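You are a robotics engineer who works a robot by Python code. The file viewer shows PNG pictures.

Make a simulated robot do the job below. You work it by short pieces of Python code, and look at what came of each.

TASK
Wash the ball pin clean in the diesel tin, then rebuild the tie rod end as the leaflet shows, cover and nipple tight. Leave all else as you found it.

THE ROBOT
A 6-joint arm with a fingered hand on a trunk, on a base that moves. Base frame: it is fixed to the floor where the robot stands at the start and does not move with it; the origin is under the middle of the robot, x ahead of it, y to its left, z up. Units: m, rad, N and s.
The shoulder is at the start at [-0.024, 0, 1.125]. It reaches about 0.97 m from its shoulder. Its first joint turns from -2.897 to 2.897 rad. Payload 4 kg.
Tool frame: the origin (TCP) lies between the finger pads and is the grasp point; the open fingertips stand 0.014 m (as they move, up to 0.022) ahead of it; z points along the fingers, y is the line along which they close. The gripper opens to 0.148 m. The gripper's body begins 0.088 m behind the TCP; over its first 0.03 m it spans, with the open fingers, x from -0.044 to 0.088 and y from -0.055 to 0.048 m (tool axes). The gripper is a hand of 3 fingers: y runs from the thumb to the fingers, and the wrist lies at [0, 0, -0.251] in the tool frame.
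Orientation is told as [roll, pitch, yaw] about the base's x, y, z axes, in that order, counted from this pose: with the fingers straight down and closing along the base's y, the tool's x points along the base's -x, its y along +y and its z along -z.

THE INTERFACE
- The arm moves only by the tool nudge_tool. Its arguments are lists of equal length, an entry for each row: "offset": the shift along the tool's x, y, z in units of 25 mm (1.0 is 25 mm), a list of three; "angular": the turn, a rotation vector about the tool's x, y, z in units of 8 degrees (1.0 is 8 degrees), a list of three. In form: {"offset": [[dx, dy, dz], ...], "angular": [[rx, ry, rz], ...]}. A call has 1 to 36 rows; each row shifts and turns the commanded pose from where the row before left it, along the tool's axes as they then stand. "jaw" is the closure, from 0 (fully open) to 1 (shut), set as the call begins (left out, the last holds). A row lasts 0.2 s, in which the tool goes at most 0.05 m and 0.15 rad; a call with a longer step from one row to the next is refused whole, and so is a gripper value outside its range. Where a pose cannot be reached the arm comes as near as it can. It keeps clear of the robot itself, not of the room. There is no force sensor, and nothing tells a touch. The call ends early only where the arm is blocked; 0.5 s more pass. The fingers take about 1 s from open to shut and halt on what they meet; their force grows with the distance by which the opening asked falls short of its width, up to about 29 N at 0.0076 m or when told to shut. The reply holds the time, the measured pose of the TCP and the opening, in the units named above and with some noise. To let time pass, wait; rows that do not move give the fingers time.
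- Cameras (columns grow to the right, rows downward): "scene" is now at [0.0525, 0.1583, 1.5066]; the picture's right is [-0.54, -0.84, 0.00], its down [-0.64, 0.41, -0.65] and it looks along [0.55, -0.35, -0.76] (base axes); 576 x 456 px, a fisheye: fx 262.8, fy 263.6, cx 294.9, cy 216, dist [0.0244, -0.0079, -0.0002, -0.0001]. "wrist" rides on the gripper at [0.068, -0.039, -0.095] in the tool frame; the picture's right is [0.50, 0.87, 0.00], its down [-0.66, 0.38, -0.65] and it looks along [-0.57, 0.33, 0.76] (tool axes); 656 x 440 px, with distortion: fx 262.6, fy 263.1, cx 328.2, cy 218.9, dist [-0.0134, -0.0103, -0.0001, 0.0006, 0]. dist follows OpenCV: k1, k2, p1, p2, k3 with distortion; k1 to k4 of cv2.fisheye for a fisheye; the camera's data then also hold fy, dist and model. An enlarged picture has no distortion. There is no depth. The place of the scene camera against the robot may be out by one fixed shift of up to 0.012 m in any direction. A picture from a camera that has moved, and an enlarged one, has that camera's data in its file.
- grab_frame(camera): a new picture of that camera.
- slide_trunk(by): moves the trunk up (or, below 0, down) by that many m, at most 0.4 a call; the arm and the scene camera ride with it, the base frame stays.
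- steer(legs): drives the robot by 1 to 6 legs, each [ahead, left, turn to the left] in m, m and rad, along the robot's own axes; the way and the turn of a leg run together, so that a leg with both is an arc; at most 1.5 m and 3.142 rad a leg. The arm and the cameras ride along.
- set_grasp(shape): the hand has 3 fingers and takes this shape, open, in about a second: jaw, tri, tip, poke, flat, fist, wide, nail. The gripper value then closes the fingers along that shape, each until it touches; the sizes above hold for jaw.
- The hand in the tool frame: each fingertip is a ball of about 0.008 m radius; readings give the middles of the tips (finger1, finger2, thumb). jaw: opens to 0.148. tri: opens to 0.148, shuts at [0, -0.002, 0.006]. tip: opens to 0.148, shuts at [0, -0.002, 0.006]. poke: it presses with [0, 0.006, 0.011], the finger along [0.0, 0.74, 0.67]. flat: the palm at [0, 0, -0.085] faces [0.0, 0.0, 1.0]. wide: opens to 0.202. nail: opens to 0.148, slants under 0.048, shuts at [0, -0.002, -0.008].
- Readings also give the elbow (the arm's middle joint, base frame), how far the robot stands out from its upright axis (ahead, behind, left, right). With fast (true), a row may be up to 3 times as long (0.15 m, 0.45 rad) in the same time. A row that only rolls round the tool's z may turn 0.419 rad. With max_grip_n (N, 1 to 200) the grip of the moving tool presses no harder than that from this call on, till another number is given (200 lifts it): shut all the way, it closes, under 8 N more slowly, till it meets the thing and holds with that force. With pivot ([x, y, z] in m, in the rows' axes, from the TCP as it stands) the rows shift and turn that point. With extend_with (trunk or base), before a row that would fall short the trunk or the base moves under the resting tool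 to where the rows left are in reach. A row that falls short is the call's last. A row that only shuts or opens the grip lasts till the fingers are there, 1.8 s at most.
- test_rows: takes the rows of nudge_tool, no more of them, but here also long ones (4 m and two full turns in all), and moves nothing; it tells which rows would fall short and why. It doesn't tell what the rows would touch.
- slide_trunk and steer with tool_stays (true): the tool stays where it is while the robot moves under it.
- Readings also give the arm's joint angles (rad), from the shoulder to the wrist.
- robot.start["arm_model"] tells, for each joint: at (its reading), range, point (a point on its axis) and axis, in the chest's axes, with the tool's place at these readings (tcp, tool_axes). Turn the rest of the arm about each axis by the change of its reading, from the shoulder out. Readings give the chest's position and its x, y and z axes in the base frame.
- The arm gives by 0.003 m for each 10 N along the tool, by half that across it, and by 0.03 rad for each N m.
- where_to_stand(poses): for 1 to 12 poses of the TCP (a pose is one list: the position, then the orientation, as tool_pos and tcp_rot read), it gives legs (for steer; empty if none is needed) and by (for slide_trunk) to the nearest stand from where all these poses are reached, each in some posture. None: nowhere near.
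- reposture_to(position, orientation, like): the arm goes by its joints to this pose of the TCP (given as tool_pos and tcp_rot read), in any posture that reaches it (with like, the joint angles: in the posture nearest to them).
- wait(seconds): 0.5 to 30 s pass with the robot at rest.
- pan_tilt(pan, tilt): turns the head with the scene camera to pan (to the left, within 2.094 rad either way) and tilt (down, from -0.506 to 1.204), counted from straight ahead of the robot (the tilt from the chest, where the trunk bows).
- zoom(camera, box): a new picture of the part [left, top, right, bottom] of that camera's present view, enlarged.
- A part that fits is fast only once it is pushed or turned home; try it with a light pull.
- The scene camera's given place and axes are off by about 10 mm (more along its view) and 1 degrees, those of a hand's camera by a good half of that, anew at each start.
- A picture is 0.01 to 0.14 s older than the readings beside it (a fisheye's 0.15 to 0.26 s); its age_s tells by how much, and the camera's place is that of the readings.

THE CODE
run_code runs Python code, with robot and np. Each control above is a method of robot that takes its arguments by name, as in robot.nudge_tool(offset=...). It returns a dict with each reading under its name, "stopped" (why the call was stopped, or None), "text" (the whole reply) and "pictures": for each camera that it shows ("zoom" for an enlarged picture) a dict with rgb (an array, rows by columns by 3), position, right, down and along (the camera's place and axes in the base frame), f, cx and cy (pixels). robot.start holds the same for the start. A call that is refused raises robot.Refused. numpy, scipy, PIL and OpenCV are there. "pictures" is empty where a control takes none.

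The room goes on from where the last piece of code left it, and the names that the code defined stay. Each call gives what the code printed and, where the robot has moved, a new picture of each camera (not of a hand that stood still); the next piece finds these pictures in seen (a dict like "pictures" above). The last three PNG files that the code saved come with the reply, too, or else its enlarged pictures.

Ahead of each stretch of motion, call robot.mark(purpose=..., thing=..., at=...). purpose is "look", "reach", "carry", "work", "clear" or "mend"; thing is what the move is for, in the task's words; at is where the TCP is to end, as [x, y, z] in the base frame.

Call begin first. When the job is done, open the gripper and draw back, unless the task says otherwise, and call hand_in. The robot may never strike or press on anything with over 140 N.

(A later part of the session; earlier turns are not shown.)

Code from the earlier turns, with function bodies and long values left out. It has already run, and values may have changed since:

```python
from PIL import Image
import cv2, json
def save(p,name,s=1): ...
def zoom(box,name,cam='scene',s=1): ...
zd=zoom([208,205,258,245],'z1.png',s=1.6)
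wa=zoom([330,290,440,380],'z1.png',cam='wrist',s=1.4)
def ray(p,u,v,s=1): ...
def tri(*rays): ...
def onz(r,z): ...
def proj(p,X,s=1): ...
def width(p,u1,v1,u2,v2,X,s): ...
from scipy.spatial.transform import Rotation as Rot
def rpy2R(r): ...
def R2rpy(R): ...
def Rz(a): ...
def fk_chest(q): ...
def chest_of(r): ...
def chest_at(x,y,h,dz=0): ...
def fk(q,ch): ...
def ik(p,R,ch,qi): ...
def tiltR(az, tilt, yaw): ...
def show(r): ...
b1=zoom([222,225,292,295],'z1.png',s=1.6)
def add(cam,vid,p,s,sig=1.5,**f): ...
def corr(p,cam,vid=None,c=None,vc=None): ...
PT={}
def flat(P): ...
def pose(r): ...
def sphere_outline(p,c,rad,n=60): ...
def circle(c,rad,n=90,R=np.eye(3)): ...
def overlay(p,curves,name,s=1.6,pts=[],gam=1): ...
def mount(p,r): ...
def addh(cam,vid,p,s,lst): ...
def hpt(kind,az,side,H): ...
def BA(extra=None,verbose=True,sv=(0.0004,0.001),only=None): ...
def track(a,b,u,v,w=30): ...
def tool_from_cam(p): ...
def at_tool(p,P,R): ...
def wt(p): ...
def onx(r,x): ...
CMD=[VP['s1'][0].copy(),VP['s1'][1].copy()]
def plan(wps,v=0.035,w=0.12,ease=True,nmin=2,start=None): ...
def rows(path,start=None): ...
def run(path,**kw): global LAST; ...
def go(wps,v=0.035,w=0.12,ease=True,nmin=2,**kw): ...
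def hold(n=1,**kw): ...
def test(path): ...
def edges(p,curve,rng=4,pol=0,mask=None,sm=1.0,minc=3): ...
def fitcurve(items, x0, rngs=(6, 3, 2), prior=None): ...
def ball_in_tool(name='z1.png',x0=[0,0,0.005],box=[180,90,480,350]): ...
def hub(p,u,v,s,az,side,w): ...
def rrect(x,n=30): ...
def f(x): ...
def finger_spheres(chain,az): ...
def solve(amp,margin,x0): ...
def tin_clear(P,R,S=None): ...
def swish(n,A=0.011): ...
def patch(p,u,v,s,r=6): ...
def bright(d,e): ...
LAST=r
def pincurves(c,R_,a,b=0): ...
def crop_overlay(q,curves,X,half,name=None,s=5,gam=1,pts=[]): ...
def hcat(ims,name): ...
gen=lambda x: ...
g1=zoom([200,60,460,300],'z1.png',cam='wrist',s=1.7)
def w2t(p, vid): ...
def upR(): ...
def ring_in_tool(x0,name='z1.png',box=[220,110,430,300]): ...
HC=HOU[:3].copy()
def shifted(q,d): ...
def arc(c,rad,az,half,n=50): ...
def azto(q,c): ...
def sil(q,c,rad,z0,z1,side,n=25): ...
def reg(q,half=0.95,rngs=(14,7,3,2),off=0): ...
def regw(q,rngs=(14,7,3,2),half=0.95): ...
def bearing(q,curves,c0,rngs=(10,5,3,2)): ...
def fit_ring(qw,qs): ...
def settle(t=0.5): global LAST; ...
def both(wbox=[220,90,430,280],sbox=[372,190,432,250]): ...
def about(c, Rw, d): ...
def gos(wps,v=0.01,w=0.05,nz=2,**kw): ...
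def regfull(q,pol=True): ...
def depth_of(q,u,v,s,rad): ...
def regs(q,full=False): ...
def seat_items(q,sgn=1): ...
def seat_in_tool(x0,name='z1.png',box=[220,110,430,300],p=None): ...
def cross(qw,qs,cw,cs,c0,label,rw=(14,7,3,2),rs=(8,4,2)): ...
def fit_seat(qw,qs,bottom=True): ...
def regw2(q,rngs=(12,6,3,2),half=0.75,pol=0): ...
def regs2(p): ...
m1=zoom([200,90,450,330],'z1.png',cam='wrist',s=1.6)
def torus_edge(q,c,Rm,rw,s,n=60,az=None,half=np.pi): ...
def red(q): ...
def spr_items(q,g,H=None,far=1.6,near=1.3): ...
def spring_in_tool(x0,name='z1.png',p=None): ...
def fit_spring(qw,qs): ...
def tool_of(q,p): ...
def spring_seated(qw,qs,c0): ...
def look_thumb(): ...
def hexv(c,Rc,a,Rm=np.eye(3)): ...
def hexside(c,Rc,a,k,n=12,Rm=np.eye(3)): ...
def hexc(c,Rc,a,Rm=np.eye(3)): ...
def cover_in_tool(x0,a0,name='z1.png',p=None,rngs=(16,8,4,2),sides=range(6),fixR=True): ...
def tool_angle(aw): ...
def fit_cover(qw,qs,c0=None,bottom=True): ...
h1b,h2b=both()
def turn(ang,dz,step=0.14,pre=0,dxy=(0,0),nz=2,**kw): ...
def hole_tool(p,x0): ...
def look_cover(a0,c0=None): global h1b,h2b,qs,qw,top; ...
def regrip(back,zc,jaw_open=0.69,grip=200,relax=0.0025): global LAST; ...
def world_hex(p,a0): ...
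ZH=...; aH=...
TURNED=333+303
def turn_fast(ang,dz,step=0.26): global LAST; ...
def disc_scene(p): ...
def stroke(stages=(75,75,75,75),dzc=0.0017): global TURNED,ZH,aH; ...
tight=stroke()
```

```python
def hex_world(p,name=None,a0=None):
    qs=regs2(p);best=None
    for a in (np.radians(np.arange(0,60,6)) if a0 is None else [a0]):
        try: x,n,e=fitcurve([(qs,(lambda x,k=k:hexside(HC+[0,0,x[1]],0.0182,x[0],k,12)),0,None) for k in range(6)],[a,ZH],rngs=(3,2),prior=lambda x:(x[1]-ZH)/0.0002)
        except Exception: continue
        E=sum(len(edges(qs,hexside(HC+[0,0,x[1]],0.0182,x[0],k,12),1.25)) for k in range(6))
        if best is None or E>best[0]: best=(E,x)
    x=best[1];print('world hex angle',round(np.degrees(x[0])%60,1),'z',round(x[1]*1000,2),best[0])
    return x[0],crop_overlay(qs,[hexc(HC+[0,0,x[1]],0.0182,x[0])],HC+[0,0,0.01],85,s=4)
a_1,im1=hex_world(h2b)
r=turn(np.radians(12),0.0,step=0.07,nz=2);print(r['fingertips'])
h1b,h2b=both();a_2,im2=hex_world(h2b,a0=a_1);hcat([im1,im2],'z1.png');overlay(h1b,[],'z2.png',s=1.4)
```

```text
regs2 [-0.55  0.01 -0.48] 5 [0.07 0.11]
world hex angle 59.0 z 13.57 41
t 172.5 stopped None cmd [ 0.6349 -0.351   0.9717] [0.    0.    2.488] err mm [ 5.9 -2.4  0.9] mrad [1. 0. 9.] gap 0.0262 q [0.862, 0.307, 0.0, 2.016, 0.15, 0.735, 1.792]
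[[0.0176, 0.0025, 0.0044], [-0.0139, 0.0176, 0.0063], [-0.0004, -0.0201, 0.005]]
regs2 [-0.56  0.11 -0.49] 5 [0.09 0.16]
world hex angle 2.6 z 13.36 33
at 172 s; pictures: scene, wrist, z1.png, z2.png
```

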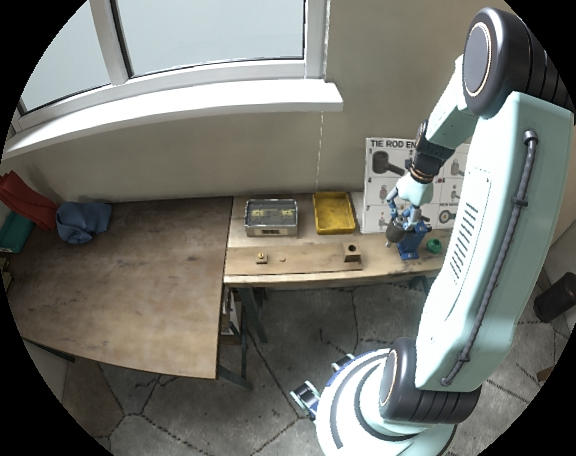

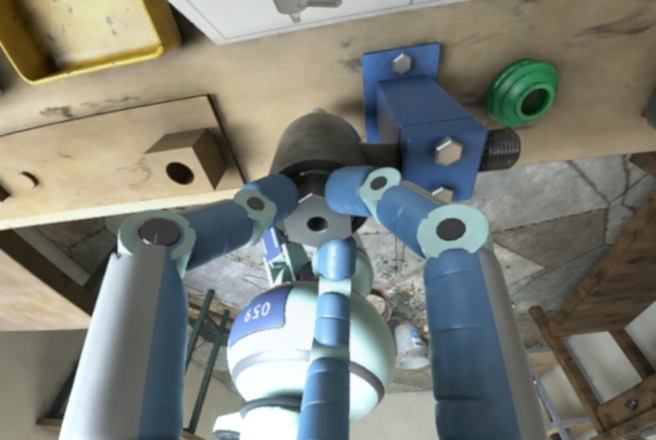

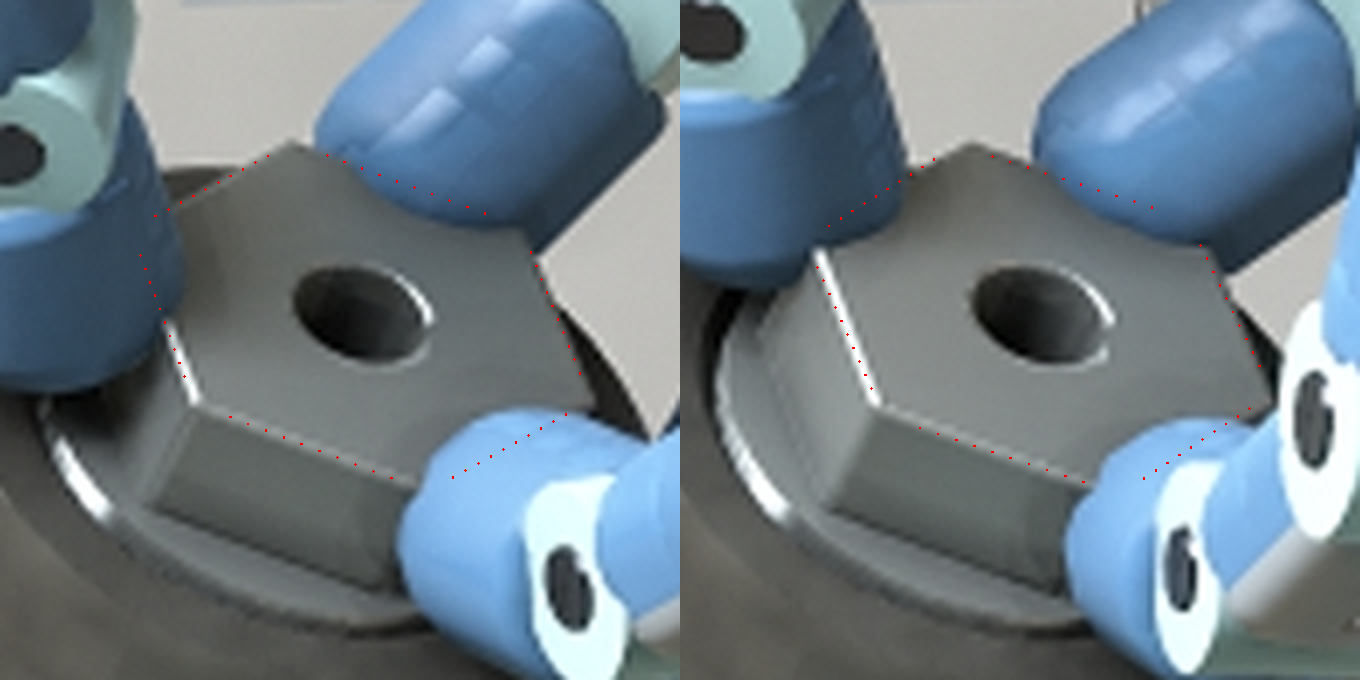

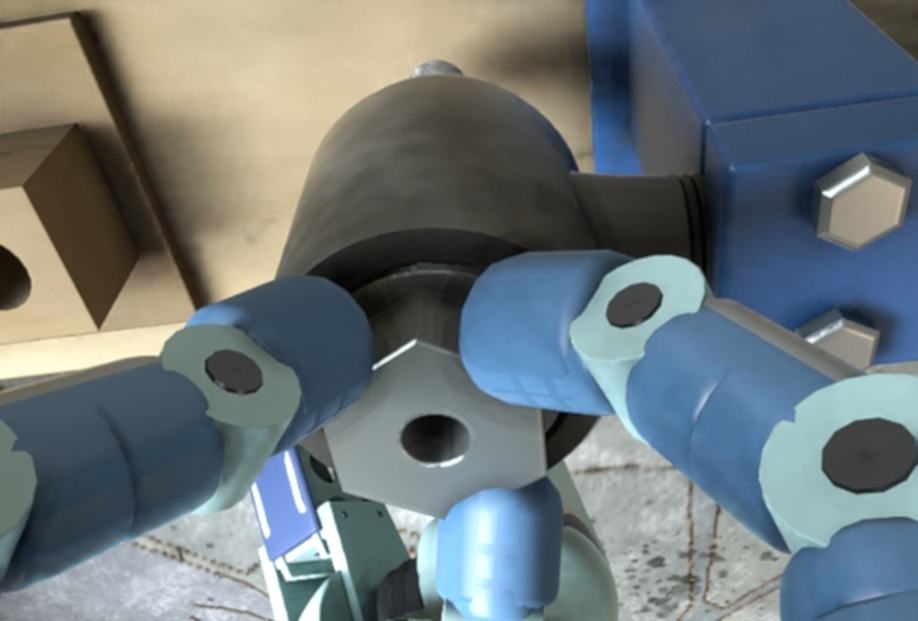

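```python
robot.mark(purpose='clear',thing='cover',at=CMD[0].tolist())
r=hold(1,jaw=0.70);print(r['fingertips'])
h1b,h2b=both();a_3,im3=hex_world(h2b,a0=a_1);im3.save('z2.png')
qg1=corr(g1,'w','w4');qm=corr(m1,'w','w5');qb1=corr(b1,'s','s1');qzd=corr(zd,'s','s0');qwa=corr(wa,'w','w0')
N0=PT['nip_top'];ZNB=np.mean([PT[k][2] for k in('nb_fl','nb_fr','nb_bl','nb_br')]);print(N0,ZNB,np.mean([PT[k] for k in('nb_fl','nb_fr','nb_bl','nb_br')],0))
def nipc(c,a,Rh=0.0082,h=0.009): return [hexc([c[0],c[1],c[2]],Rh,a),hexc([c[0],c[1],c[2]+h],Rh,a)]
cur=lambda q:nipc([N0[0],N0[1],ZNB],0.0)+[sphere_outline(q,N0,0.0033,30)]
hcat([crop_overlay(qg1,cur(qg1),N0-[0,0,0.008],55,s=4.5),crop_overlay(qm,cur(qm),N0-[0,0,0.008],45,s=5.5),crop_overlay(qwa,cur(qwa),N0-[0,0,0.008],32,s=7)],'z1.png')
```

```text
t 173.8 stopped None cmd [ 0.6349 -0.351   0.9717] [0.    0.    2.488] err mm [0.9 0.6 2.6] mrad [-1. -6.  3.] gap 0.0439 q [0.862, 0.3, 0.0, 2.028, 0.154, 0.73, 1.794]
[[0.027, 0.0163, 0.0069], [-0.0258, 0.0158, 0.0068], [0.0001, -0.0296, 0.0062]]
regs2 [-0.62  0.14 -0.54] 6 [0.11 0.11]
world hex angle 59.4 z 13.83 45
[0.6116 0.0348 0.8599] 0.8421244600162681 [0.6113 0.0347 0.8421]
at 174 s; pictures: scene, wrist, z2.png, z1.png
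```

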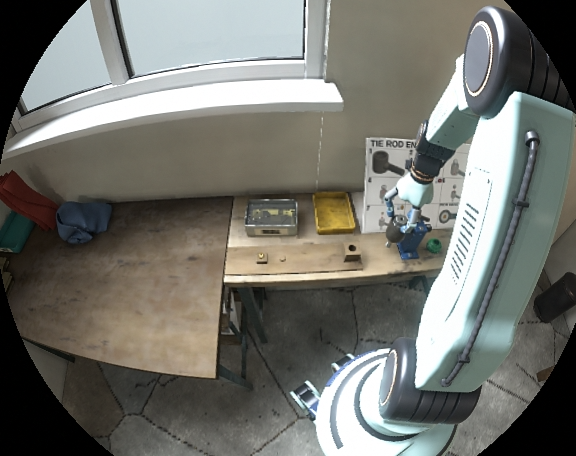

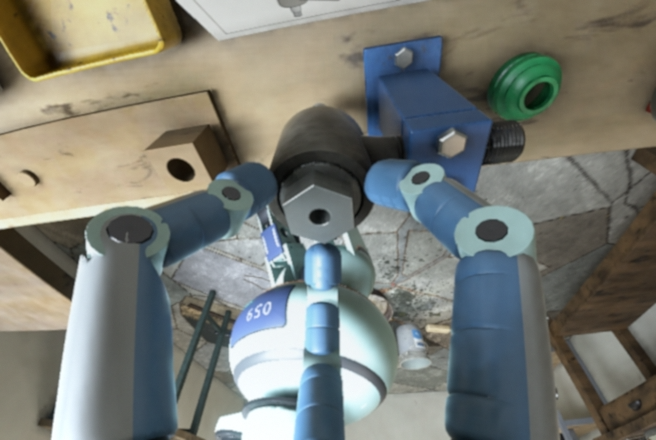

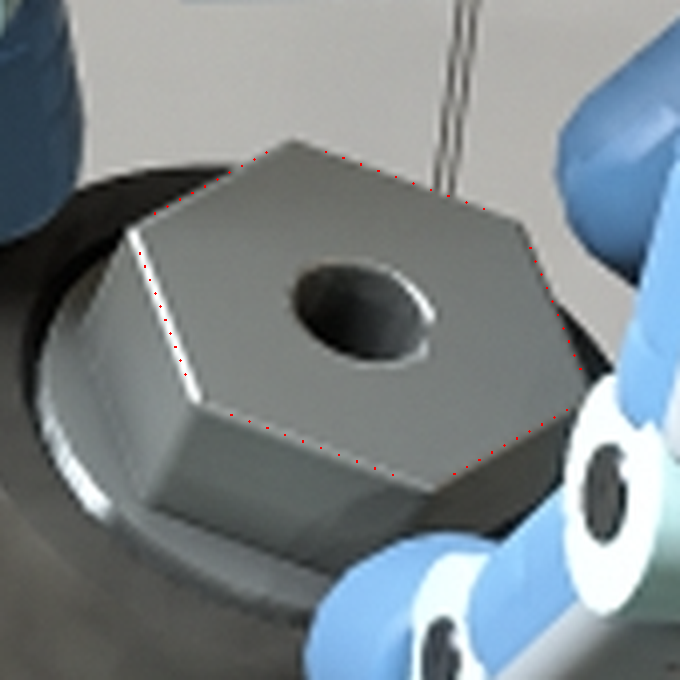

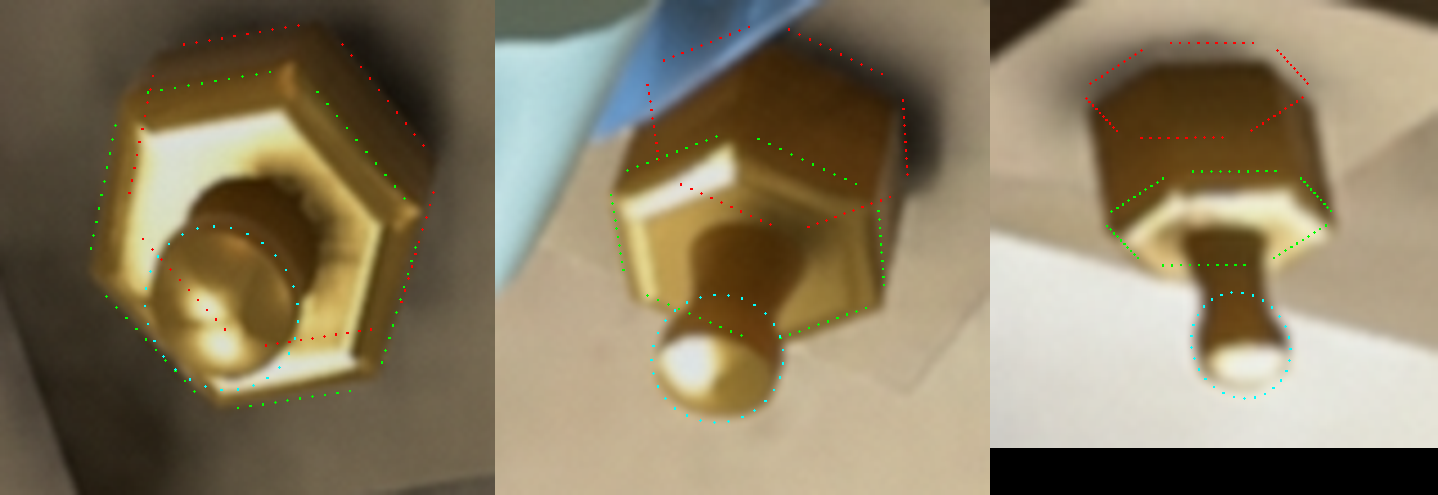

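```python
ZH=0.0137
NP=np.array([0.6114,0.0348,0.8421]);YN=np.radians(61);RN=rpy2R([0,0,YN])
y0=R2rpy(CMD[1])[2]-2*np.pi;print(y0)
r=go([(CMD[0]+[0,0.002,0.024],[0,0,y0+0.2])],v=0.014,w=0.12,ease=False)
robot.mark(purpose='reach',thing='grease nipple',at=[0.6114,0.0348,0.8563])
ys=np.linspace(y0+0.2,YN,5)
path=plan([([0.631,-0.27,1.0],[0,0,ys[1]]),([0.622,-0.16,0.985],[0,0,ys[2]]),([0.615,-0.05,0.955],[0,0,ys[3]]),([0.6114,0.028,0.91],[0,0,ys[4]]),([0.6110,0.0346,0.880],RN)],v=0.03,w=0.26)
print(len(path));r=run(path+[path[-1]]*2,jaw=0.815,fast=True);print(r['fingertips'])
n1=zoom([230,110,420,290],'z1.png',cam='wrist',s=1.6)
n2=zoom([232,226,292,286],'z2.png',s=1.5)
```

```text
-3.7949356878647467
t 174.7 stopped None cmd [ 0.6349 -0.349   0.9957] [0.    0.    2.688] err mm [ 0.1 -0.   1.8] mrad [-1.  0.  4.] gap 0.0456 q [0.864, 0.257, 0.0, 2.007, 0.141, 0.796, 1.607]
21
t 179.4 stopped None cmd [0.611  0.0346 0.88  ] [0.    0.    1.065] err mm [-0.2  0.8  1.1] mrad [ 2. -0. -3.] gap 0.0267 q [-0.044, 0.51, 0.0, 1.93, -0.005, 0.569, -2.042]
[[0.0189, 0.011, 0.0061], [-0.0191, 0.0109, 0.0057], [0.0, -0.0209, 0.0062]]
at 179 s; pictures: scene, wrist, z1.png, z2.png
```

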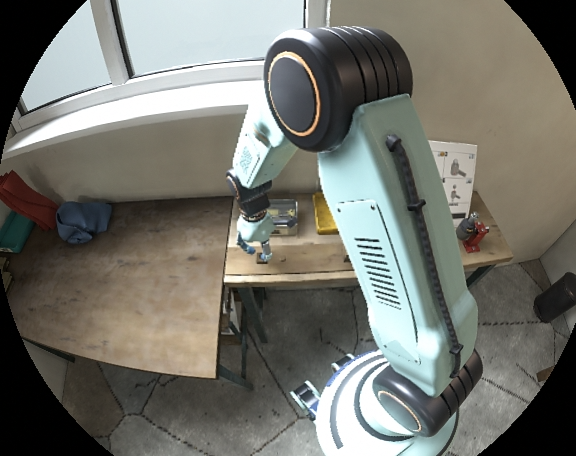

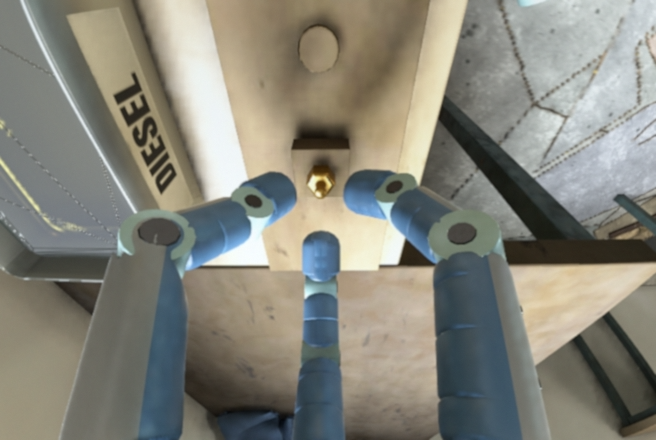

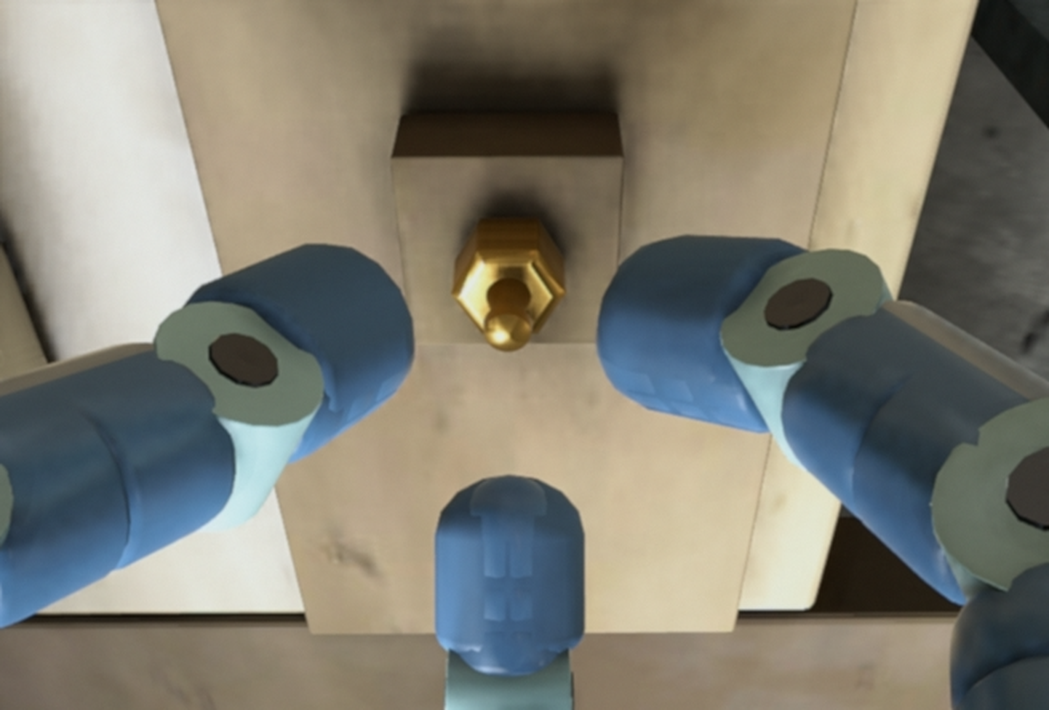

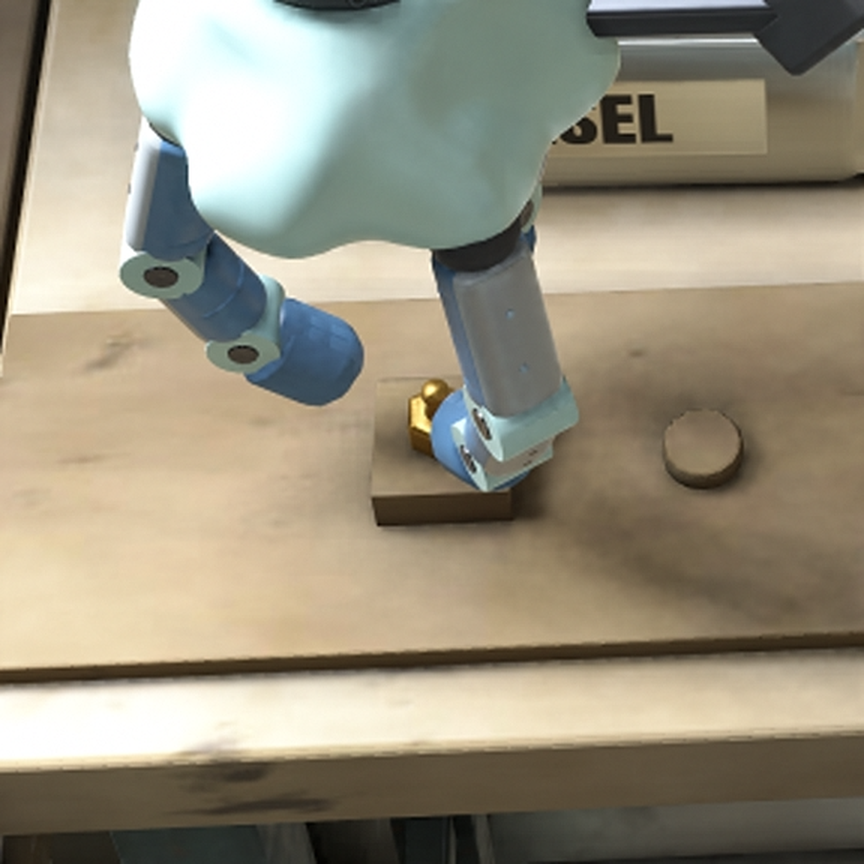

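```python
import inspect
save(n1,'n1.png',1.6); save(n2,'n2.png',1.6)
```

```text
at 179 s; pictures: n1.png, n2.png
```

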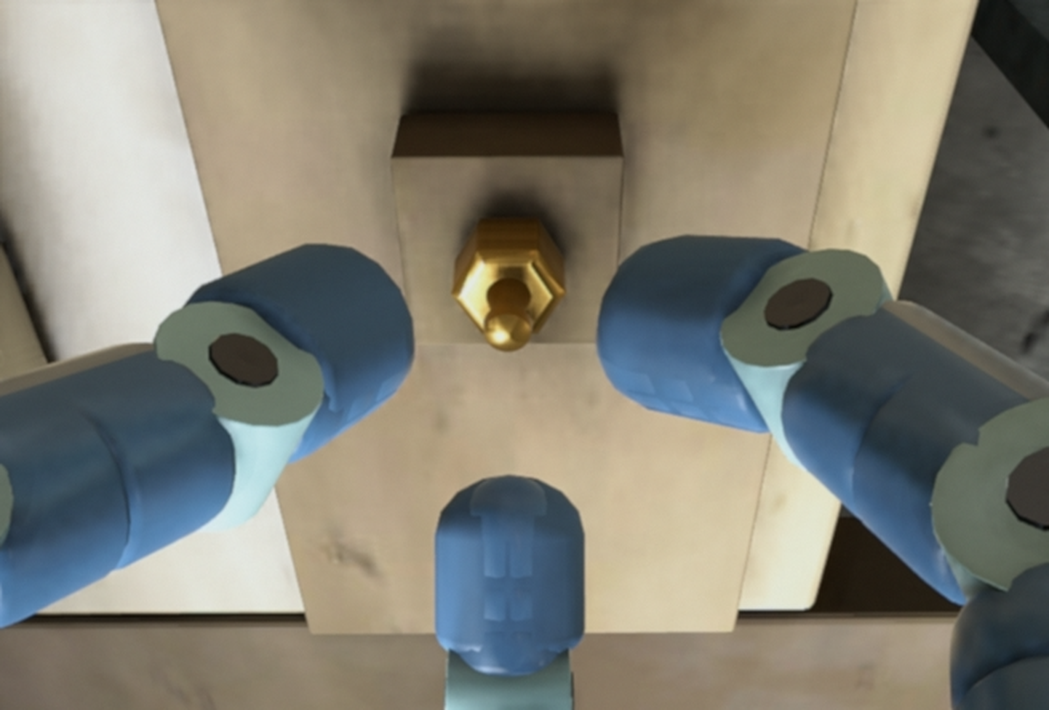

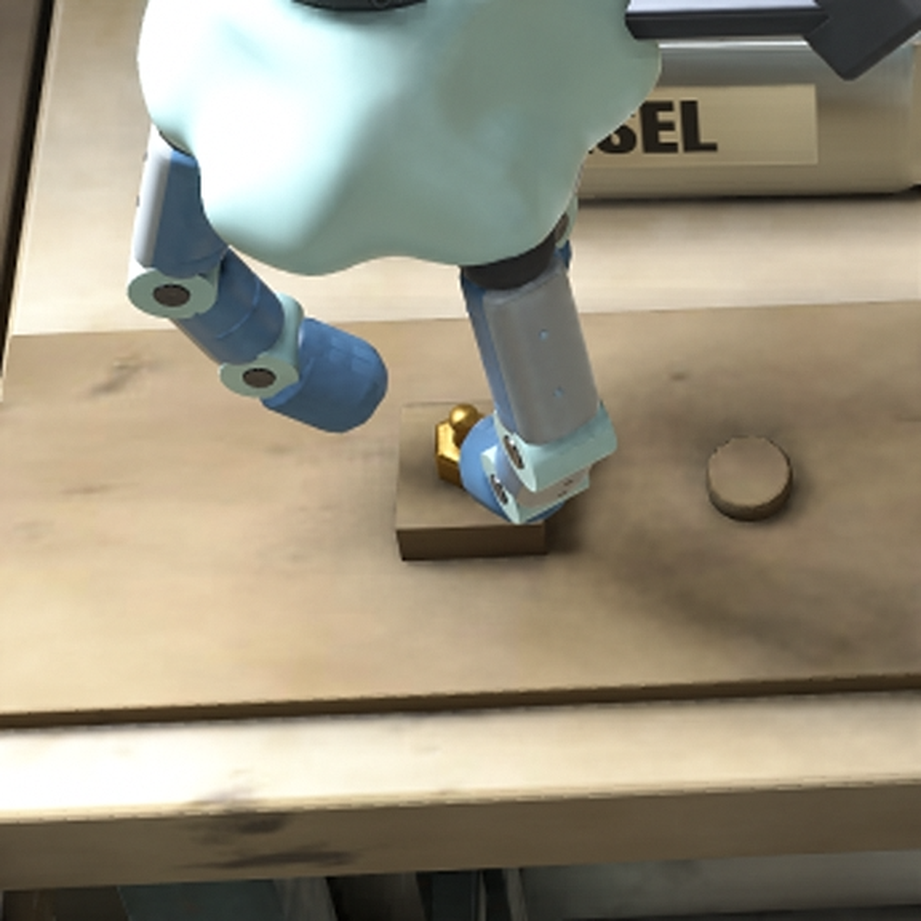

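```python
add('w','n1',n1,1.6,nb_br=(392,157),nb_fr=(623,156),board_bl=(311,633),board_fl=(735,632))
BA(flat,sv=(0.001,0.0015),only=['nb_br','nb_fr','nb_fl','nb_bl','nip_top','board_bl','board_fl'])
Pn,Rn=w2t(n1,'n1');print('tool',Pn,R2rpy(Rn),(Pn-CMD[0])*1000)
q=corr(n1,'w','n1')
NPb=np.array([0.6114,0.0348,0.8421])
def nipc(q,c,a=np.radians(1)):
    return [hexc(c+[0,0,0.008],0.0081,a),hexc(c,0.0081,a),sphere_outline(q,c+[0,0,0.0178],0.0033)]
im=crop_overlay(q,nipc(q,NPb),NPb+[0,0,0.008],70,s=5)
q2=corr(n2,'s','s1')
im2=crop_overlay(q2,nipc(q2,NPb),NPb+[0,0,0.008],50,s=7)
hcat([im,im2],'a.png')
print(Rn.T@(NPb-Pn))
```

```text
outlier w0 lab_bl [-3.6559  3.3891]
  hand w1 tip 270 [22.3978 13.106 ]
  hand s1 tip 30 [-4.4395 -6.6778]
rms 0.5682351228870763
{'s': array([-0.0063,  0.009 ,  0.022 ,  0.0011,  0.006 ,  0.0003]), 'w': array([ 0.004 , -0.0063,  0.0007, -0.0143, -0.0009,  0.0016])} 
 {'s': array([0.0024, 0.0021, 0.0015, 0.0027, 0.0032, 0.0016]), 'w': array([0.0003, 0.0006, 0.0007, 0.0018, 0.0018, 0.0018])} {'hd': array([ 0.0785,  0.0088, -0.0165]), 'hm': array([ 0.0665,  0.0096, -0.0486])}
board_fl [0.5614 0.1407 0.8281] [0.7 0.8 0.9]
nip_top [0.6117 0.0346 0.8598] [0.6 0.6 0.9]
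nb_fl [0.5953 0.0497 0.8421] [0.6 0.7 1. ]
nb_fr [0.596  0.0183 0.8422] [0.5 0.6 1. ]
nb_bl [0.6274 0.0508 0.841 ] [0.7 0.7 1.2]
nb_br [0.6273 0.0189 0.8422] [0.6 0.6 1. ]
board_bl [0.657  0.1431 0.828 ] [0.7 0.9 1. ]
tool [0.6112 0.0355 0.881 ] [0.0019 0.0001 1.0634] [0.2443 0.852  0.9785]
[ 0.0005 -0.0005  0.0389]
at 179 s; pictures: a.png
```

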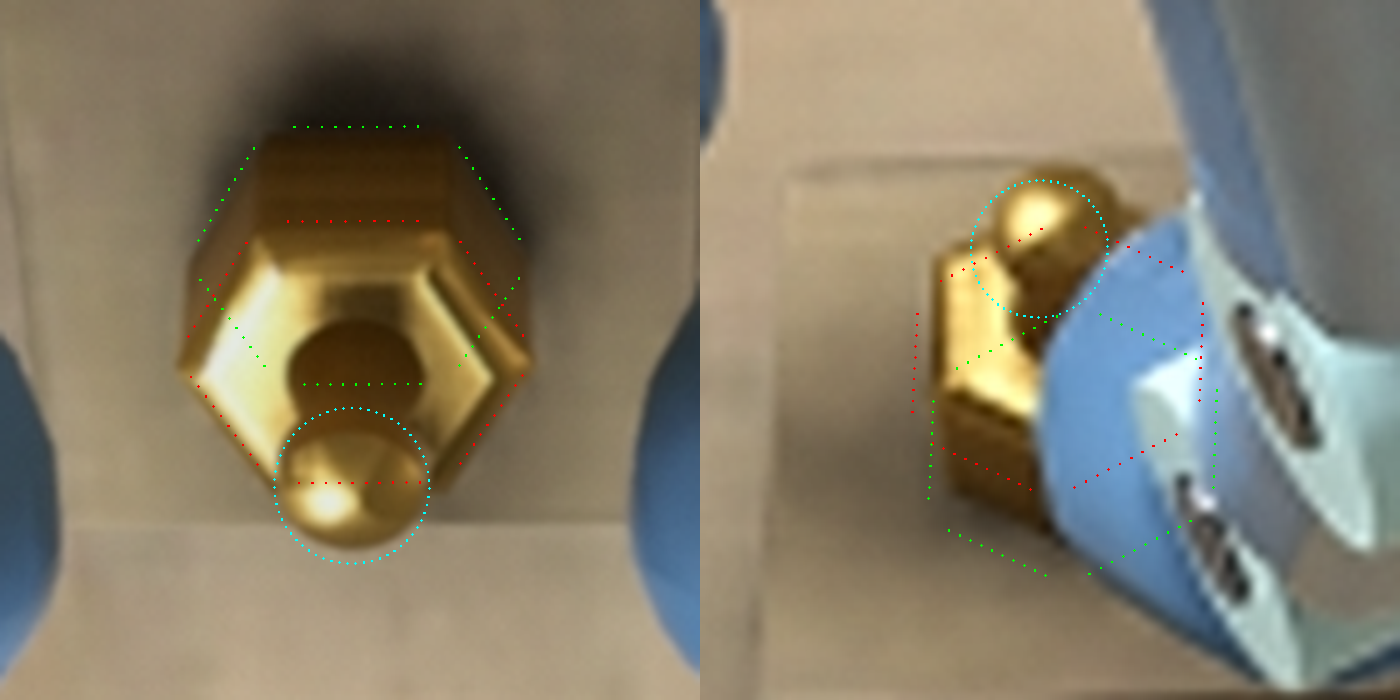

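```python
robot.mark(purpose='reach',thing='grease nipple',at=[0.6114,0.0347,0.8565])
r=gos([((0.6113,0.0343,0.8562),None)],v=0.008,nz=2,ease=True)
print(r['fingertips'])
n3=zoom([230,110,420,290],'n3.png','wrist',1.6)
add('w','n3',n3,1.6)
q=corr(n3,'w');
im=crop_overlay(q,nipc(q,NPb),NPb+[0,0,0.008],150,s=3,name='a.png')
```

```text
t 180.9 stopped None cmd [0.6113 0.0343 0.8562] [0.    0.    1.065] err mm [-0.5  0.   0.3] mrad [ 2. -0. -3.] gap 0.0271 q [-0.04, 0.559, 0.0, 1.934, -0.005, 0.517, -2.044]
[[0.0189, 0.011, 0.0061], [-0.0191, 0.0109, 0.0057], [0.0, -0.0209, 0.0062]]
at 181 s; pictures: scene, wrist, n3.png, a.png
```

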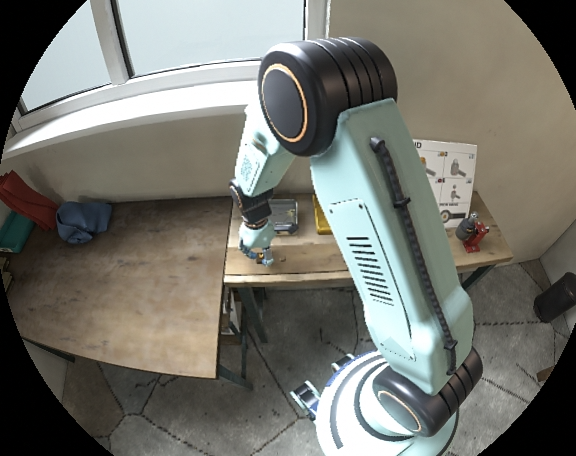

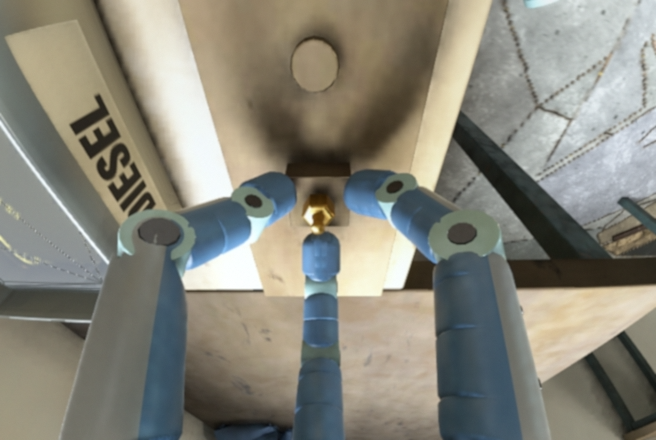

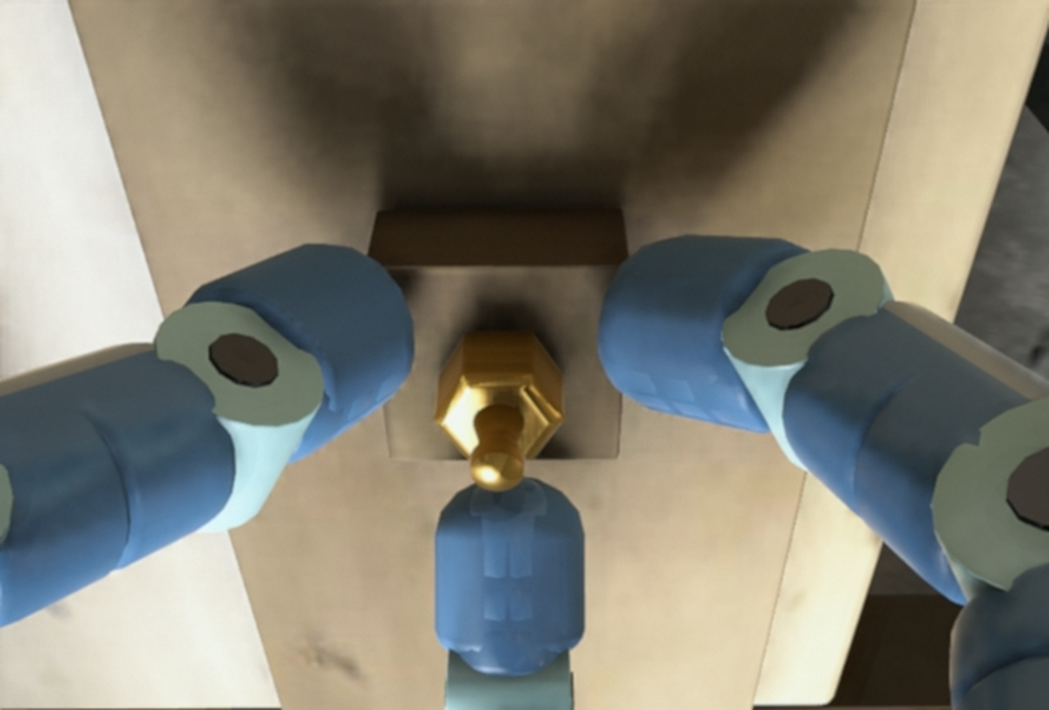

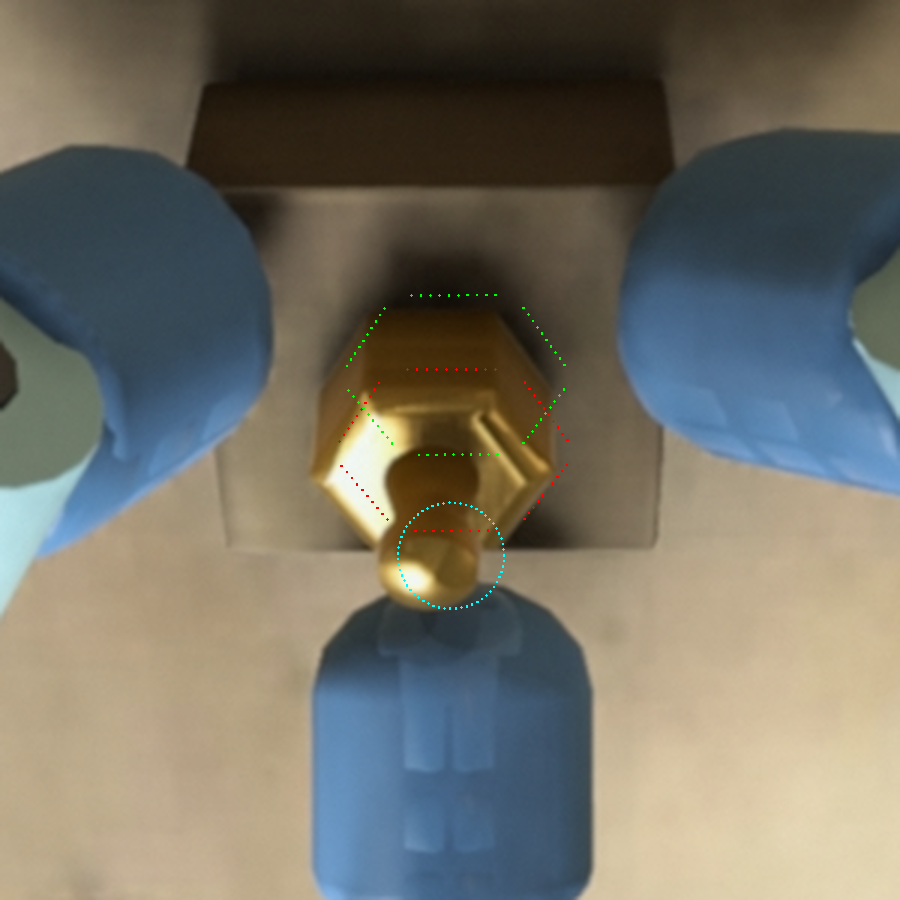

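```python
add('w','n3',n3,1.6,nb_bl=(389,459),nb_fl=(620,459))
def nip_items(q,a,up=np.array([0,0,1.]),Rm=np.eye(3),ks=None):
    return None
# tool frame fit
t=wt(n3)
Rw=CMD[1]
def to_tool(X): return (np.atleast_2d(X))@Rw
def fit_nip_t(t,x0,Rw,a0=np.radians(1),name='a.png',zs=0.0003):
    # x: hex base centre in tool frame + yaw
    def hs(x,k,z,R=0.0081): return to_tool(hexside(np.array([0,0,z]),R,a0+x[3],k,12))+x[:3]
    cam=Rw@(t['position']-np.array(x0[:3]));az=np.arctan2(cam[1],cam[0])
    k0=int(np.round((az-a0-np.pi/6)/(np.pi/3)))
    items=[(t,lambda x:hs(x,k0,0),0,None),(t,lambda x:hs(x,k0+1,0),0,None),(t,lambda x:hs(x,k0-1,0),0,None),(t,lambda x:hs(x,k0+2,0.008),0,None),(t,lambda x:hs(x,k0-2,0.008),0,None),(t,lambda x:hs(x,k0,0.008),0,None)]
    x,n,e=fitcurve(items,x0,rngs=(9,5,3,2),prior=lambda x:np.r_[(x[2]-x0[2])/zs,x[3]/0.1])
    crop_overlay(t,[g(x) for _,g,_,_ in items]+[sphere_outline(t,x[:3]+[0,0,-0.0178],0.0031)],x[:3]+[0,0,-0.008],80,s=5,name=name)
    print((x*1000).round(2),n,e);return x
x=fit_nip_t(t,[-0.001,-0.001,0.0144,0],Rw)
print('world offset',Rw@np.r_[x[:2],0]*1000)
for k,uv in dict(nb_bl=(389,459),nb_fl=(620,459)).items():
    o,d=ray(t,*uv,1.6);X=o+d*(0.0144-o[2])/d[2];print(k,Rw@X)
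```

```text
[-1.11 -1.04 14.54 14.31] [2, 9, 10, 11, 9, 0] 0.16538131612038387
world offset [1.4477 0.462  0.    ]
nb_bl [ 0.0166  0.0167 -0.0144]
nb_fl [-0.0156  0.0162 -0.0144]
at 181 s; pictures: a.png
```

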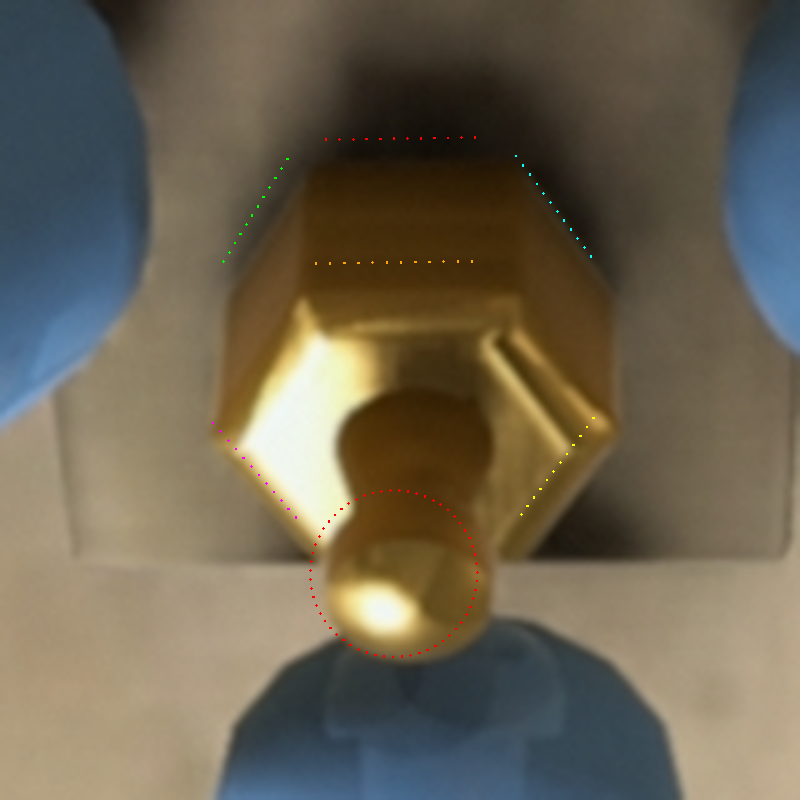

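```python
u,v=proj(t,x[:3]+[0,0,-0.008])[0];u0=int(u-80);v0=int(v-80)
for z in (0.0144-0.008,0.0144-0.009):
    pts=[]
    for uv in [(216,432),(618,430),(303,297),(520,295)]:
        o,d=ray(t,u0+(uv[0]+.5)/5-.5,v0+(uv[1]+.5)/5-.5);X=o+d*(z-o[2])/d[2];pts.append(Rw@X)
    print(np.array(pts)*1000)
o,d=ray(t,u0+410/5,v0+583/5);X=o+d*(0.0144-0.0178-o[2])/d[2];print('head',Rw@X*1000)
o,d=ray(t,u0+410/5,v0+162/5);X=o+d*(0.0144-o[2])/d[2];print('base edge',Rw@X*1000)
```

```text
[[ 8.8574  1.9942 -6.4   ]
 [-7.1166  1.6431 -6.4   ]
 [ 5.1756 -4.9243 -6.4   ]
 [-3.1409 -5.1504 -6.4   ]]
[[ 8.7394  1.1217 -5.4   ]
 [-7.0696  0.7743 -5.4   ]
 [ 5.0956 -5.7252 -5.4   ]
 [-3.135  -5.949  -5.4   ]]
head [0.7766 0.9011 3.4   ]
base edge [  1.2229  -5.4069 -14.4   ]
at 181 s; pictures: none, as the robot has not moved
```

```python
P=np.array([0.6121,0.0351,0.8562])
r=run([(P,CMD[1].copy())]*4,jaw=1.0,max_grip_n=7)
print(r['fingertips'])
r=hold(1,jaw=1.0,max_grip_n=14)
print(r['fingertips'])
n4=zoom([230,110,420,290],'n4.png','wrist',1.6)
```

```text
t 182.2 stopped None cmd [0.6121 0.0351 0.8562] [0.    0.    1.065] err mm [0.6 0.3 0.7] mrad [ 2. -0. -3.] gap 0.0151 q [-0.04, 0.56, 0.0, 1.929, -0.005, 0.518, -2.042]
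[[0.0127, 0.007, 0.0032], [-0.0106, 0.0076, 0.0056], [-0.0013, -0.0116, 0.0055]]
t 182.9 stopped None cmd [0.6121 0.0351 0.8562] [0.    0.    1.065] err mm [0.5 0.3 0.7] mrad [ 2. -0. -3.] gap 0.015 q [-0.04, 0.56, 0.0, 1.929, -0.005, 0.518, -2.042]
[[0.0117, 0.0076, 0.0036], [-0.0103, 0.0069, 0.0055], [-0.0013, -0.0116, 0.0055]]
at 183 s; pictures: scene, wrist, n4.png
```

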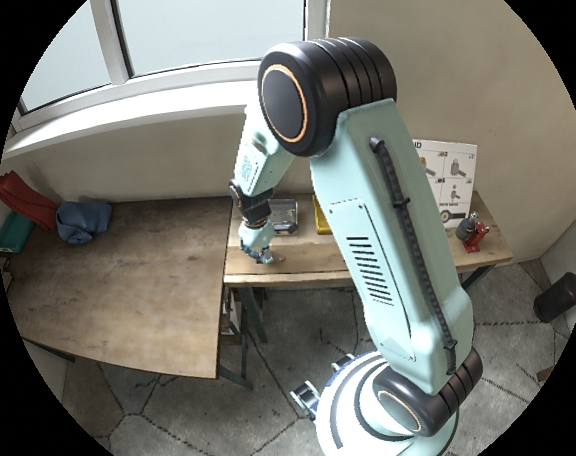

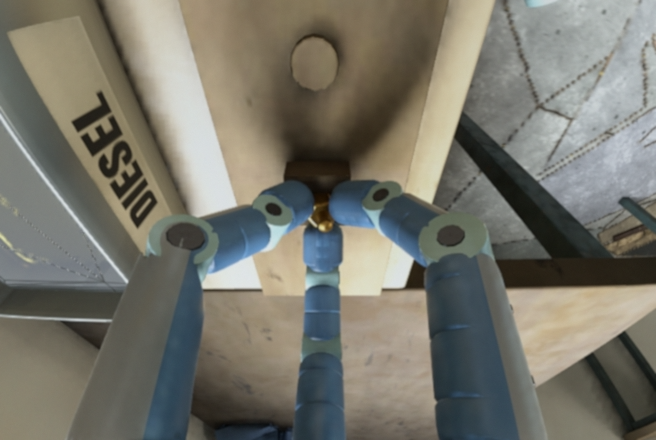

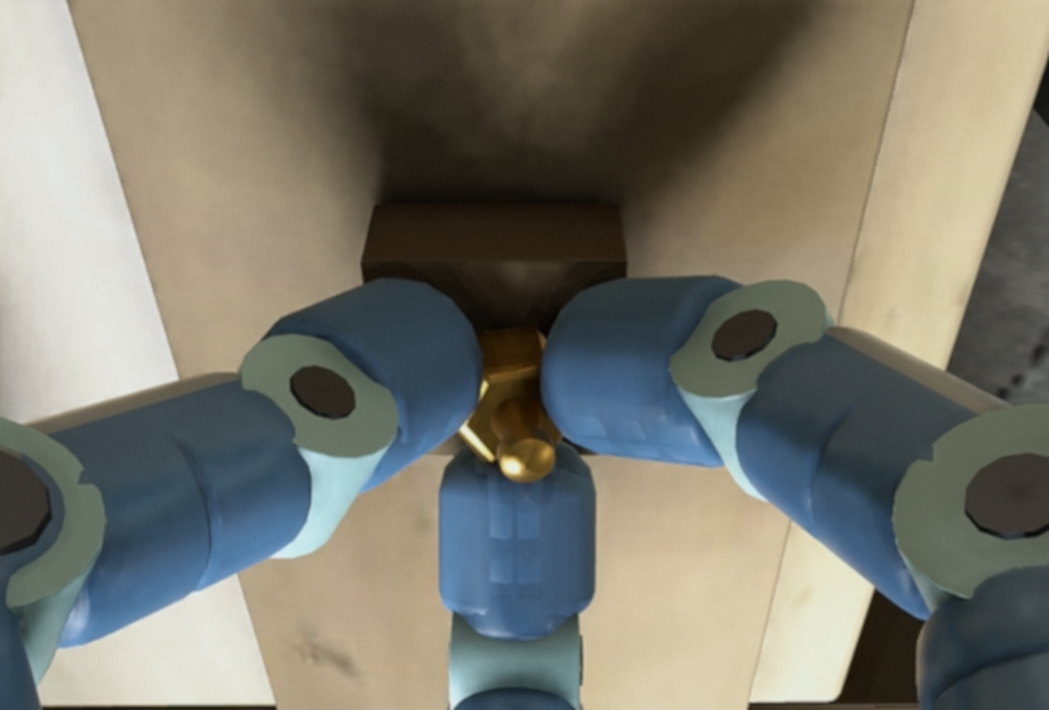

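```python
n5=zoom([285,175,360,250],'n5.png','wrist',1.6)
sc=seen['scene'];u,v=proj(corr(sc,'s'),NPb)[0];print(u,v)
n6=zoom([int(u-25),int(v-25),int(u+25),int(v+25)],'n6.png','scene',1.4)
print(n5['rgb'].shape,n5['f'],n6['f'])
```

```text
261.80878049429504 257.0904889726002
(444, 656, 3) 1554.6 2148.7
at 183 s; pictures: n5.png, n6.png
```

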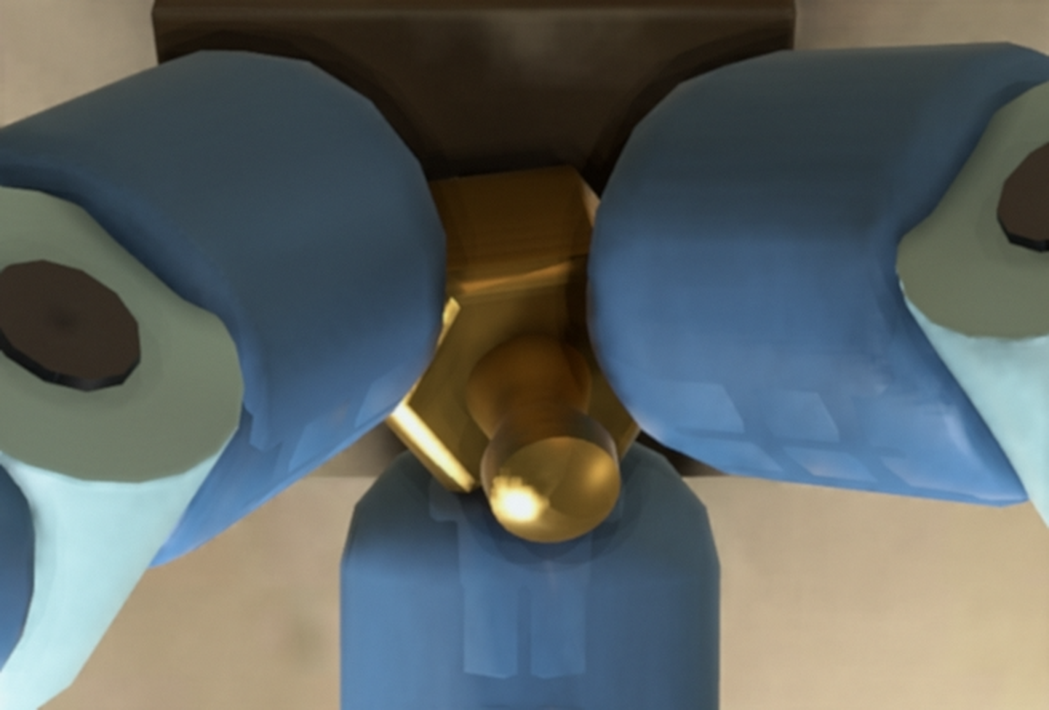

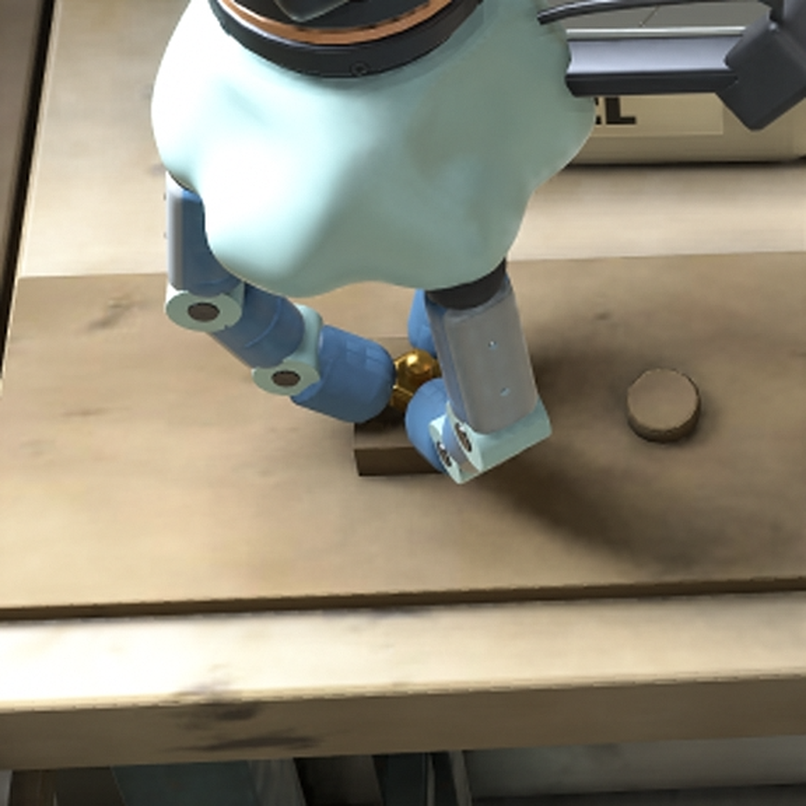

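```python
def blk(p,pts,z,s=1.6):
    t=wt(p);out=[]
    for uv in pts:
        o,d=ray(t,*uv,s);X=o+d*(z-o[2])/d[2];out.append(CMD[1]@X*1000)
    return np.array(out)
print(blk(n4,[(363,263),(626,263)],0.0148))
print(blk(n5,[(153,10),(795,10),(350,477),(720,477)],0.0148))
print(blk(n3,[(370,265),(627,265),(389,459),(620,459)],0.0144))
print(blk(n1,[(392,157),(623,156),(508,344)],0.0389))
t=wt(n5);print(proj(t,[[0,0,0.0148],[0,0,0.006],[0,0,-0.003]],1.6))
```

```text
[[ 17.2142 -15.0496 -14.8   ]
 [-14.1381 -15.5344 -14.8   ]]
[[ 17.4137 -15.2387 -14.8   ]
 [-14.3313 -15.7296 -14.8   ]
 [  9.1154  16.2707 -14.8   ]
 [-12.3113  15.9415 -14.8   ]]
[[ 16.3336 -15.0398 -14.4   ]
 [-14.2332 -15.5124 -14.4   ]
 [ 16.6215  16.6739 -14.4   ]
 [-15.5714  16.1794 -14.4   ]]
[[ 16.1778 -16.5369 -38.9   ]
 [-15.1538 -17.1697 -38.9   ]
 [  0.5565  14.8684 -38.9   ]]
[[506.3643 257.3306]
 [502.6564 364.0319]
 [498.4445 485.237 ]]
at 183 s; pictures: none, as the robot has not moved
```

```python
def pm(a,b,uv,w=30,m=14,s=1.6):
    ga=cv2.cvtColor(a['rgb'],cv2.COLOR_RGB2GRAY).astype(np.float32);gb=cv2.cvtColor(b['rgb'],cv2.COLOR_RGB2GRAY).astype(np.float32)
    u,v=int(uv[0]/s),int(uv[1]/s);H,W=ga.shape
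    ga=cv2.copyMakeBorder(ga,60,60,60,60,cv2.BORDER_REPLICATE);gb=cv2.copyMakeBorder(gb,60,60,60,60,cv2.BORDER_REPLICATE);u+=60;v+=60
    T=cv2.resize(ga[v-w:v+w,u-w:u+w],None,fx=4,fy=4,interpolation=cv2.INTER_CUBIC);I=cv2.resize(gb[v-w-m:v+w+m,u-w-m:u+w+m],None,fx=4,fy=4,interpolation=cv2.INTER_CUBIC)
    r=cv2.matchTemplate(I,T,cv2.TM_CCOEFF_NORMED);_,sc,_,loc=cv2.minMaxLoc(r);return np.array(loc)/4-m,round(sc,2)
for name,uv in dict(knot=(330,660),blockback=(400,215),bench_edge=(985,100),bench_corner=(860,620),board_edge_l=(110,120),board_edge_r=(895,100),floor=(1020,330),bench_spot=(45,610)).items():
    print(name,pm(n3,n4,uv,w=22))
hcat([Image.fromarray(n3['rgb']),Image.fromarray(n4['rgb'])],'a.png')
Image.fromarray(np.clip(128+2*(n4['rgb'].astype(int)-n3['rgb']),0,255).astype(np.uint8)).resize((1049,710)).save('b.png')
```

```text
knot (array([-3.25, -2.25]), 0.99)
blockback (array([-1.5 , -5.75]), 0.99)
bench_edge (array([ 6.5, -3. ]), 0.99)
bench_corner (array([ 0. , 11.5]), 1.0)
board_edge_l (array([0.  , 3.25]), 1.0)
board_edge_r (array([ 0.  , -6.25]), 0.99)
floor (array([ 1.75, -0.75]), 0.78)
bench_spot (array([11., 14.]), 0.67)
at 183 s; pictures: a.png, b.png
```

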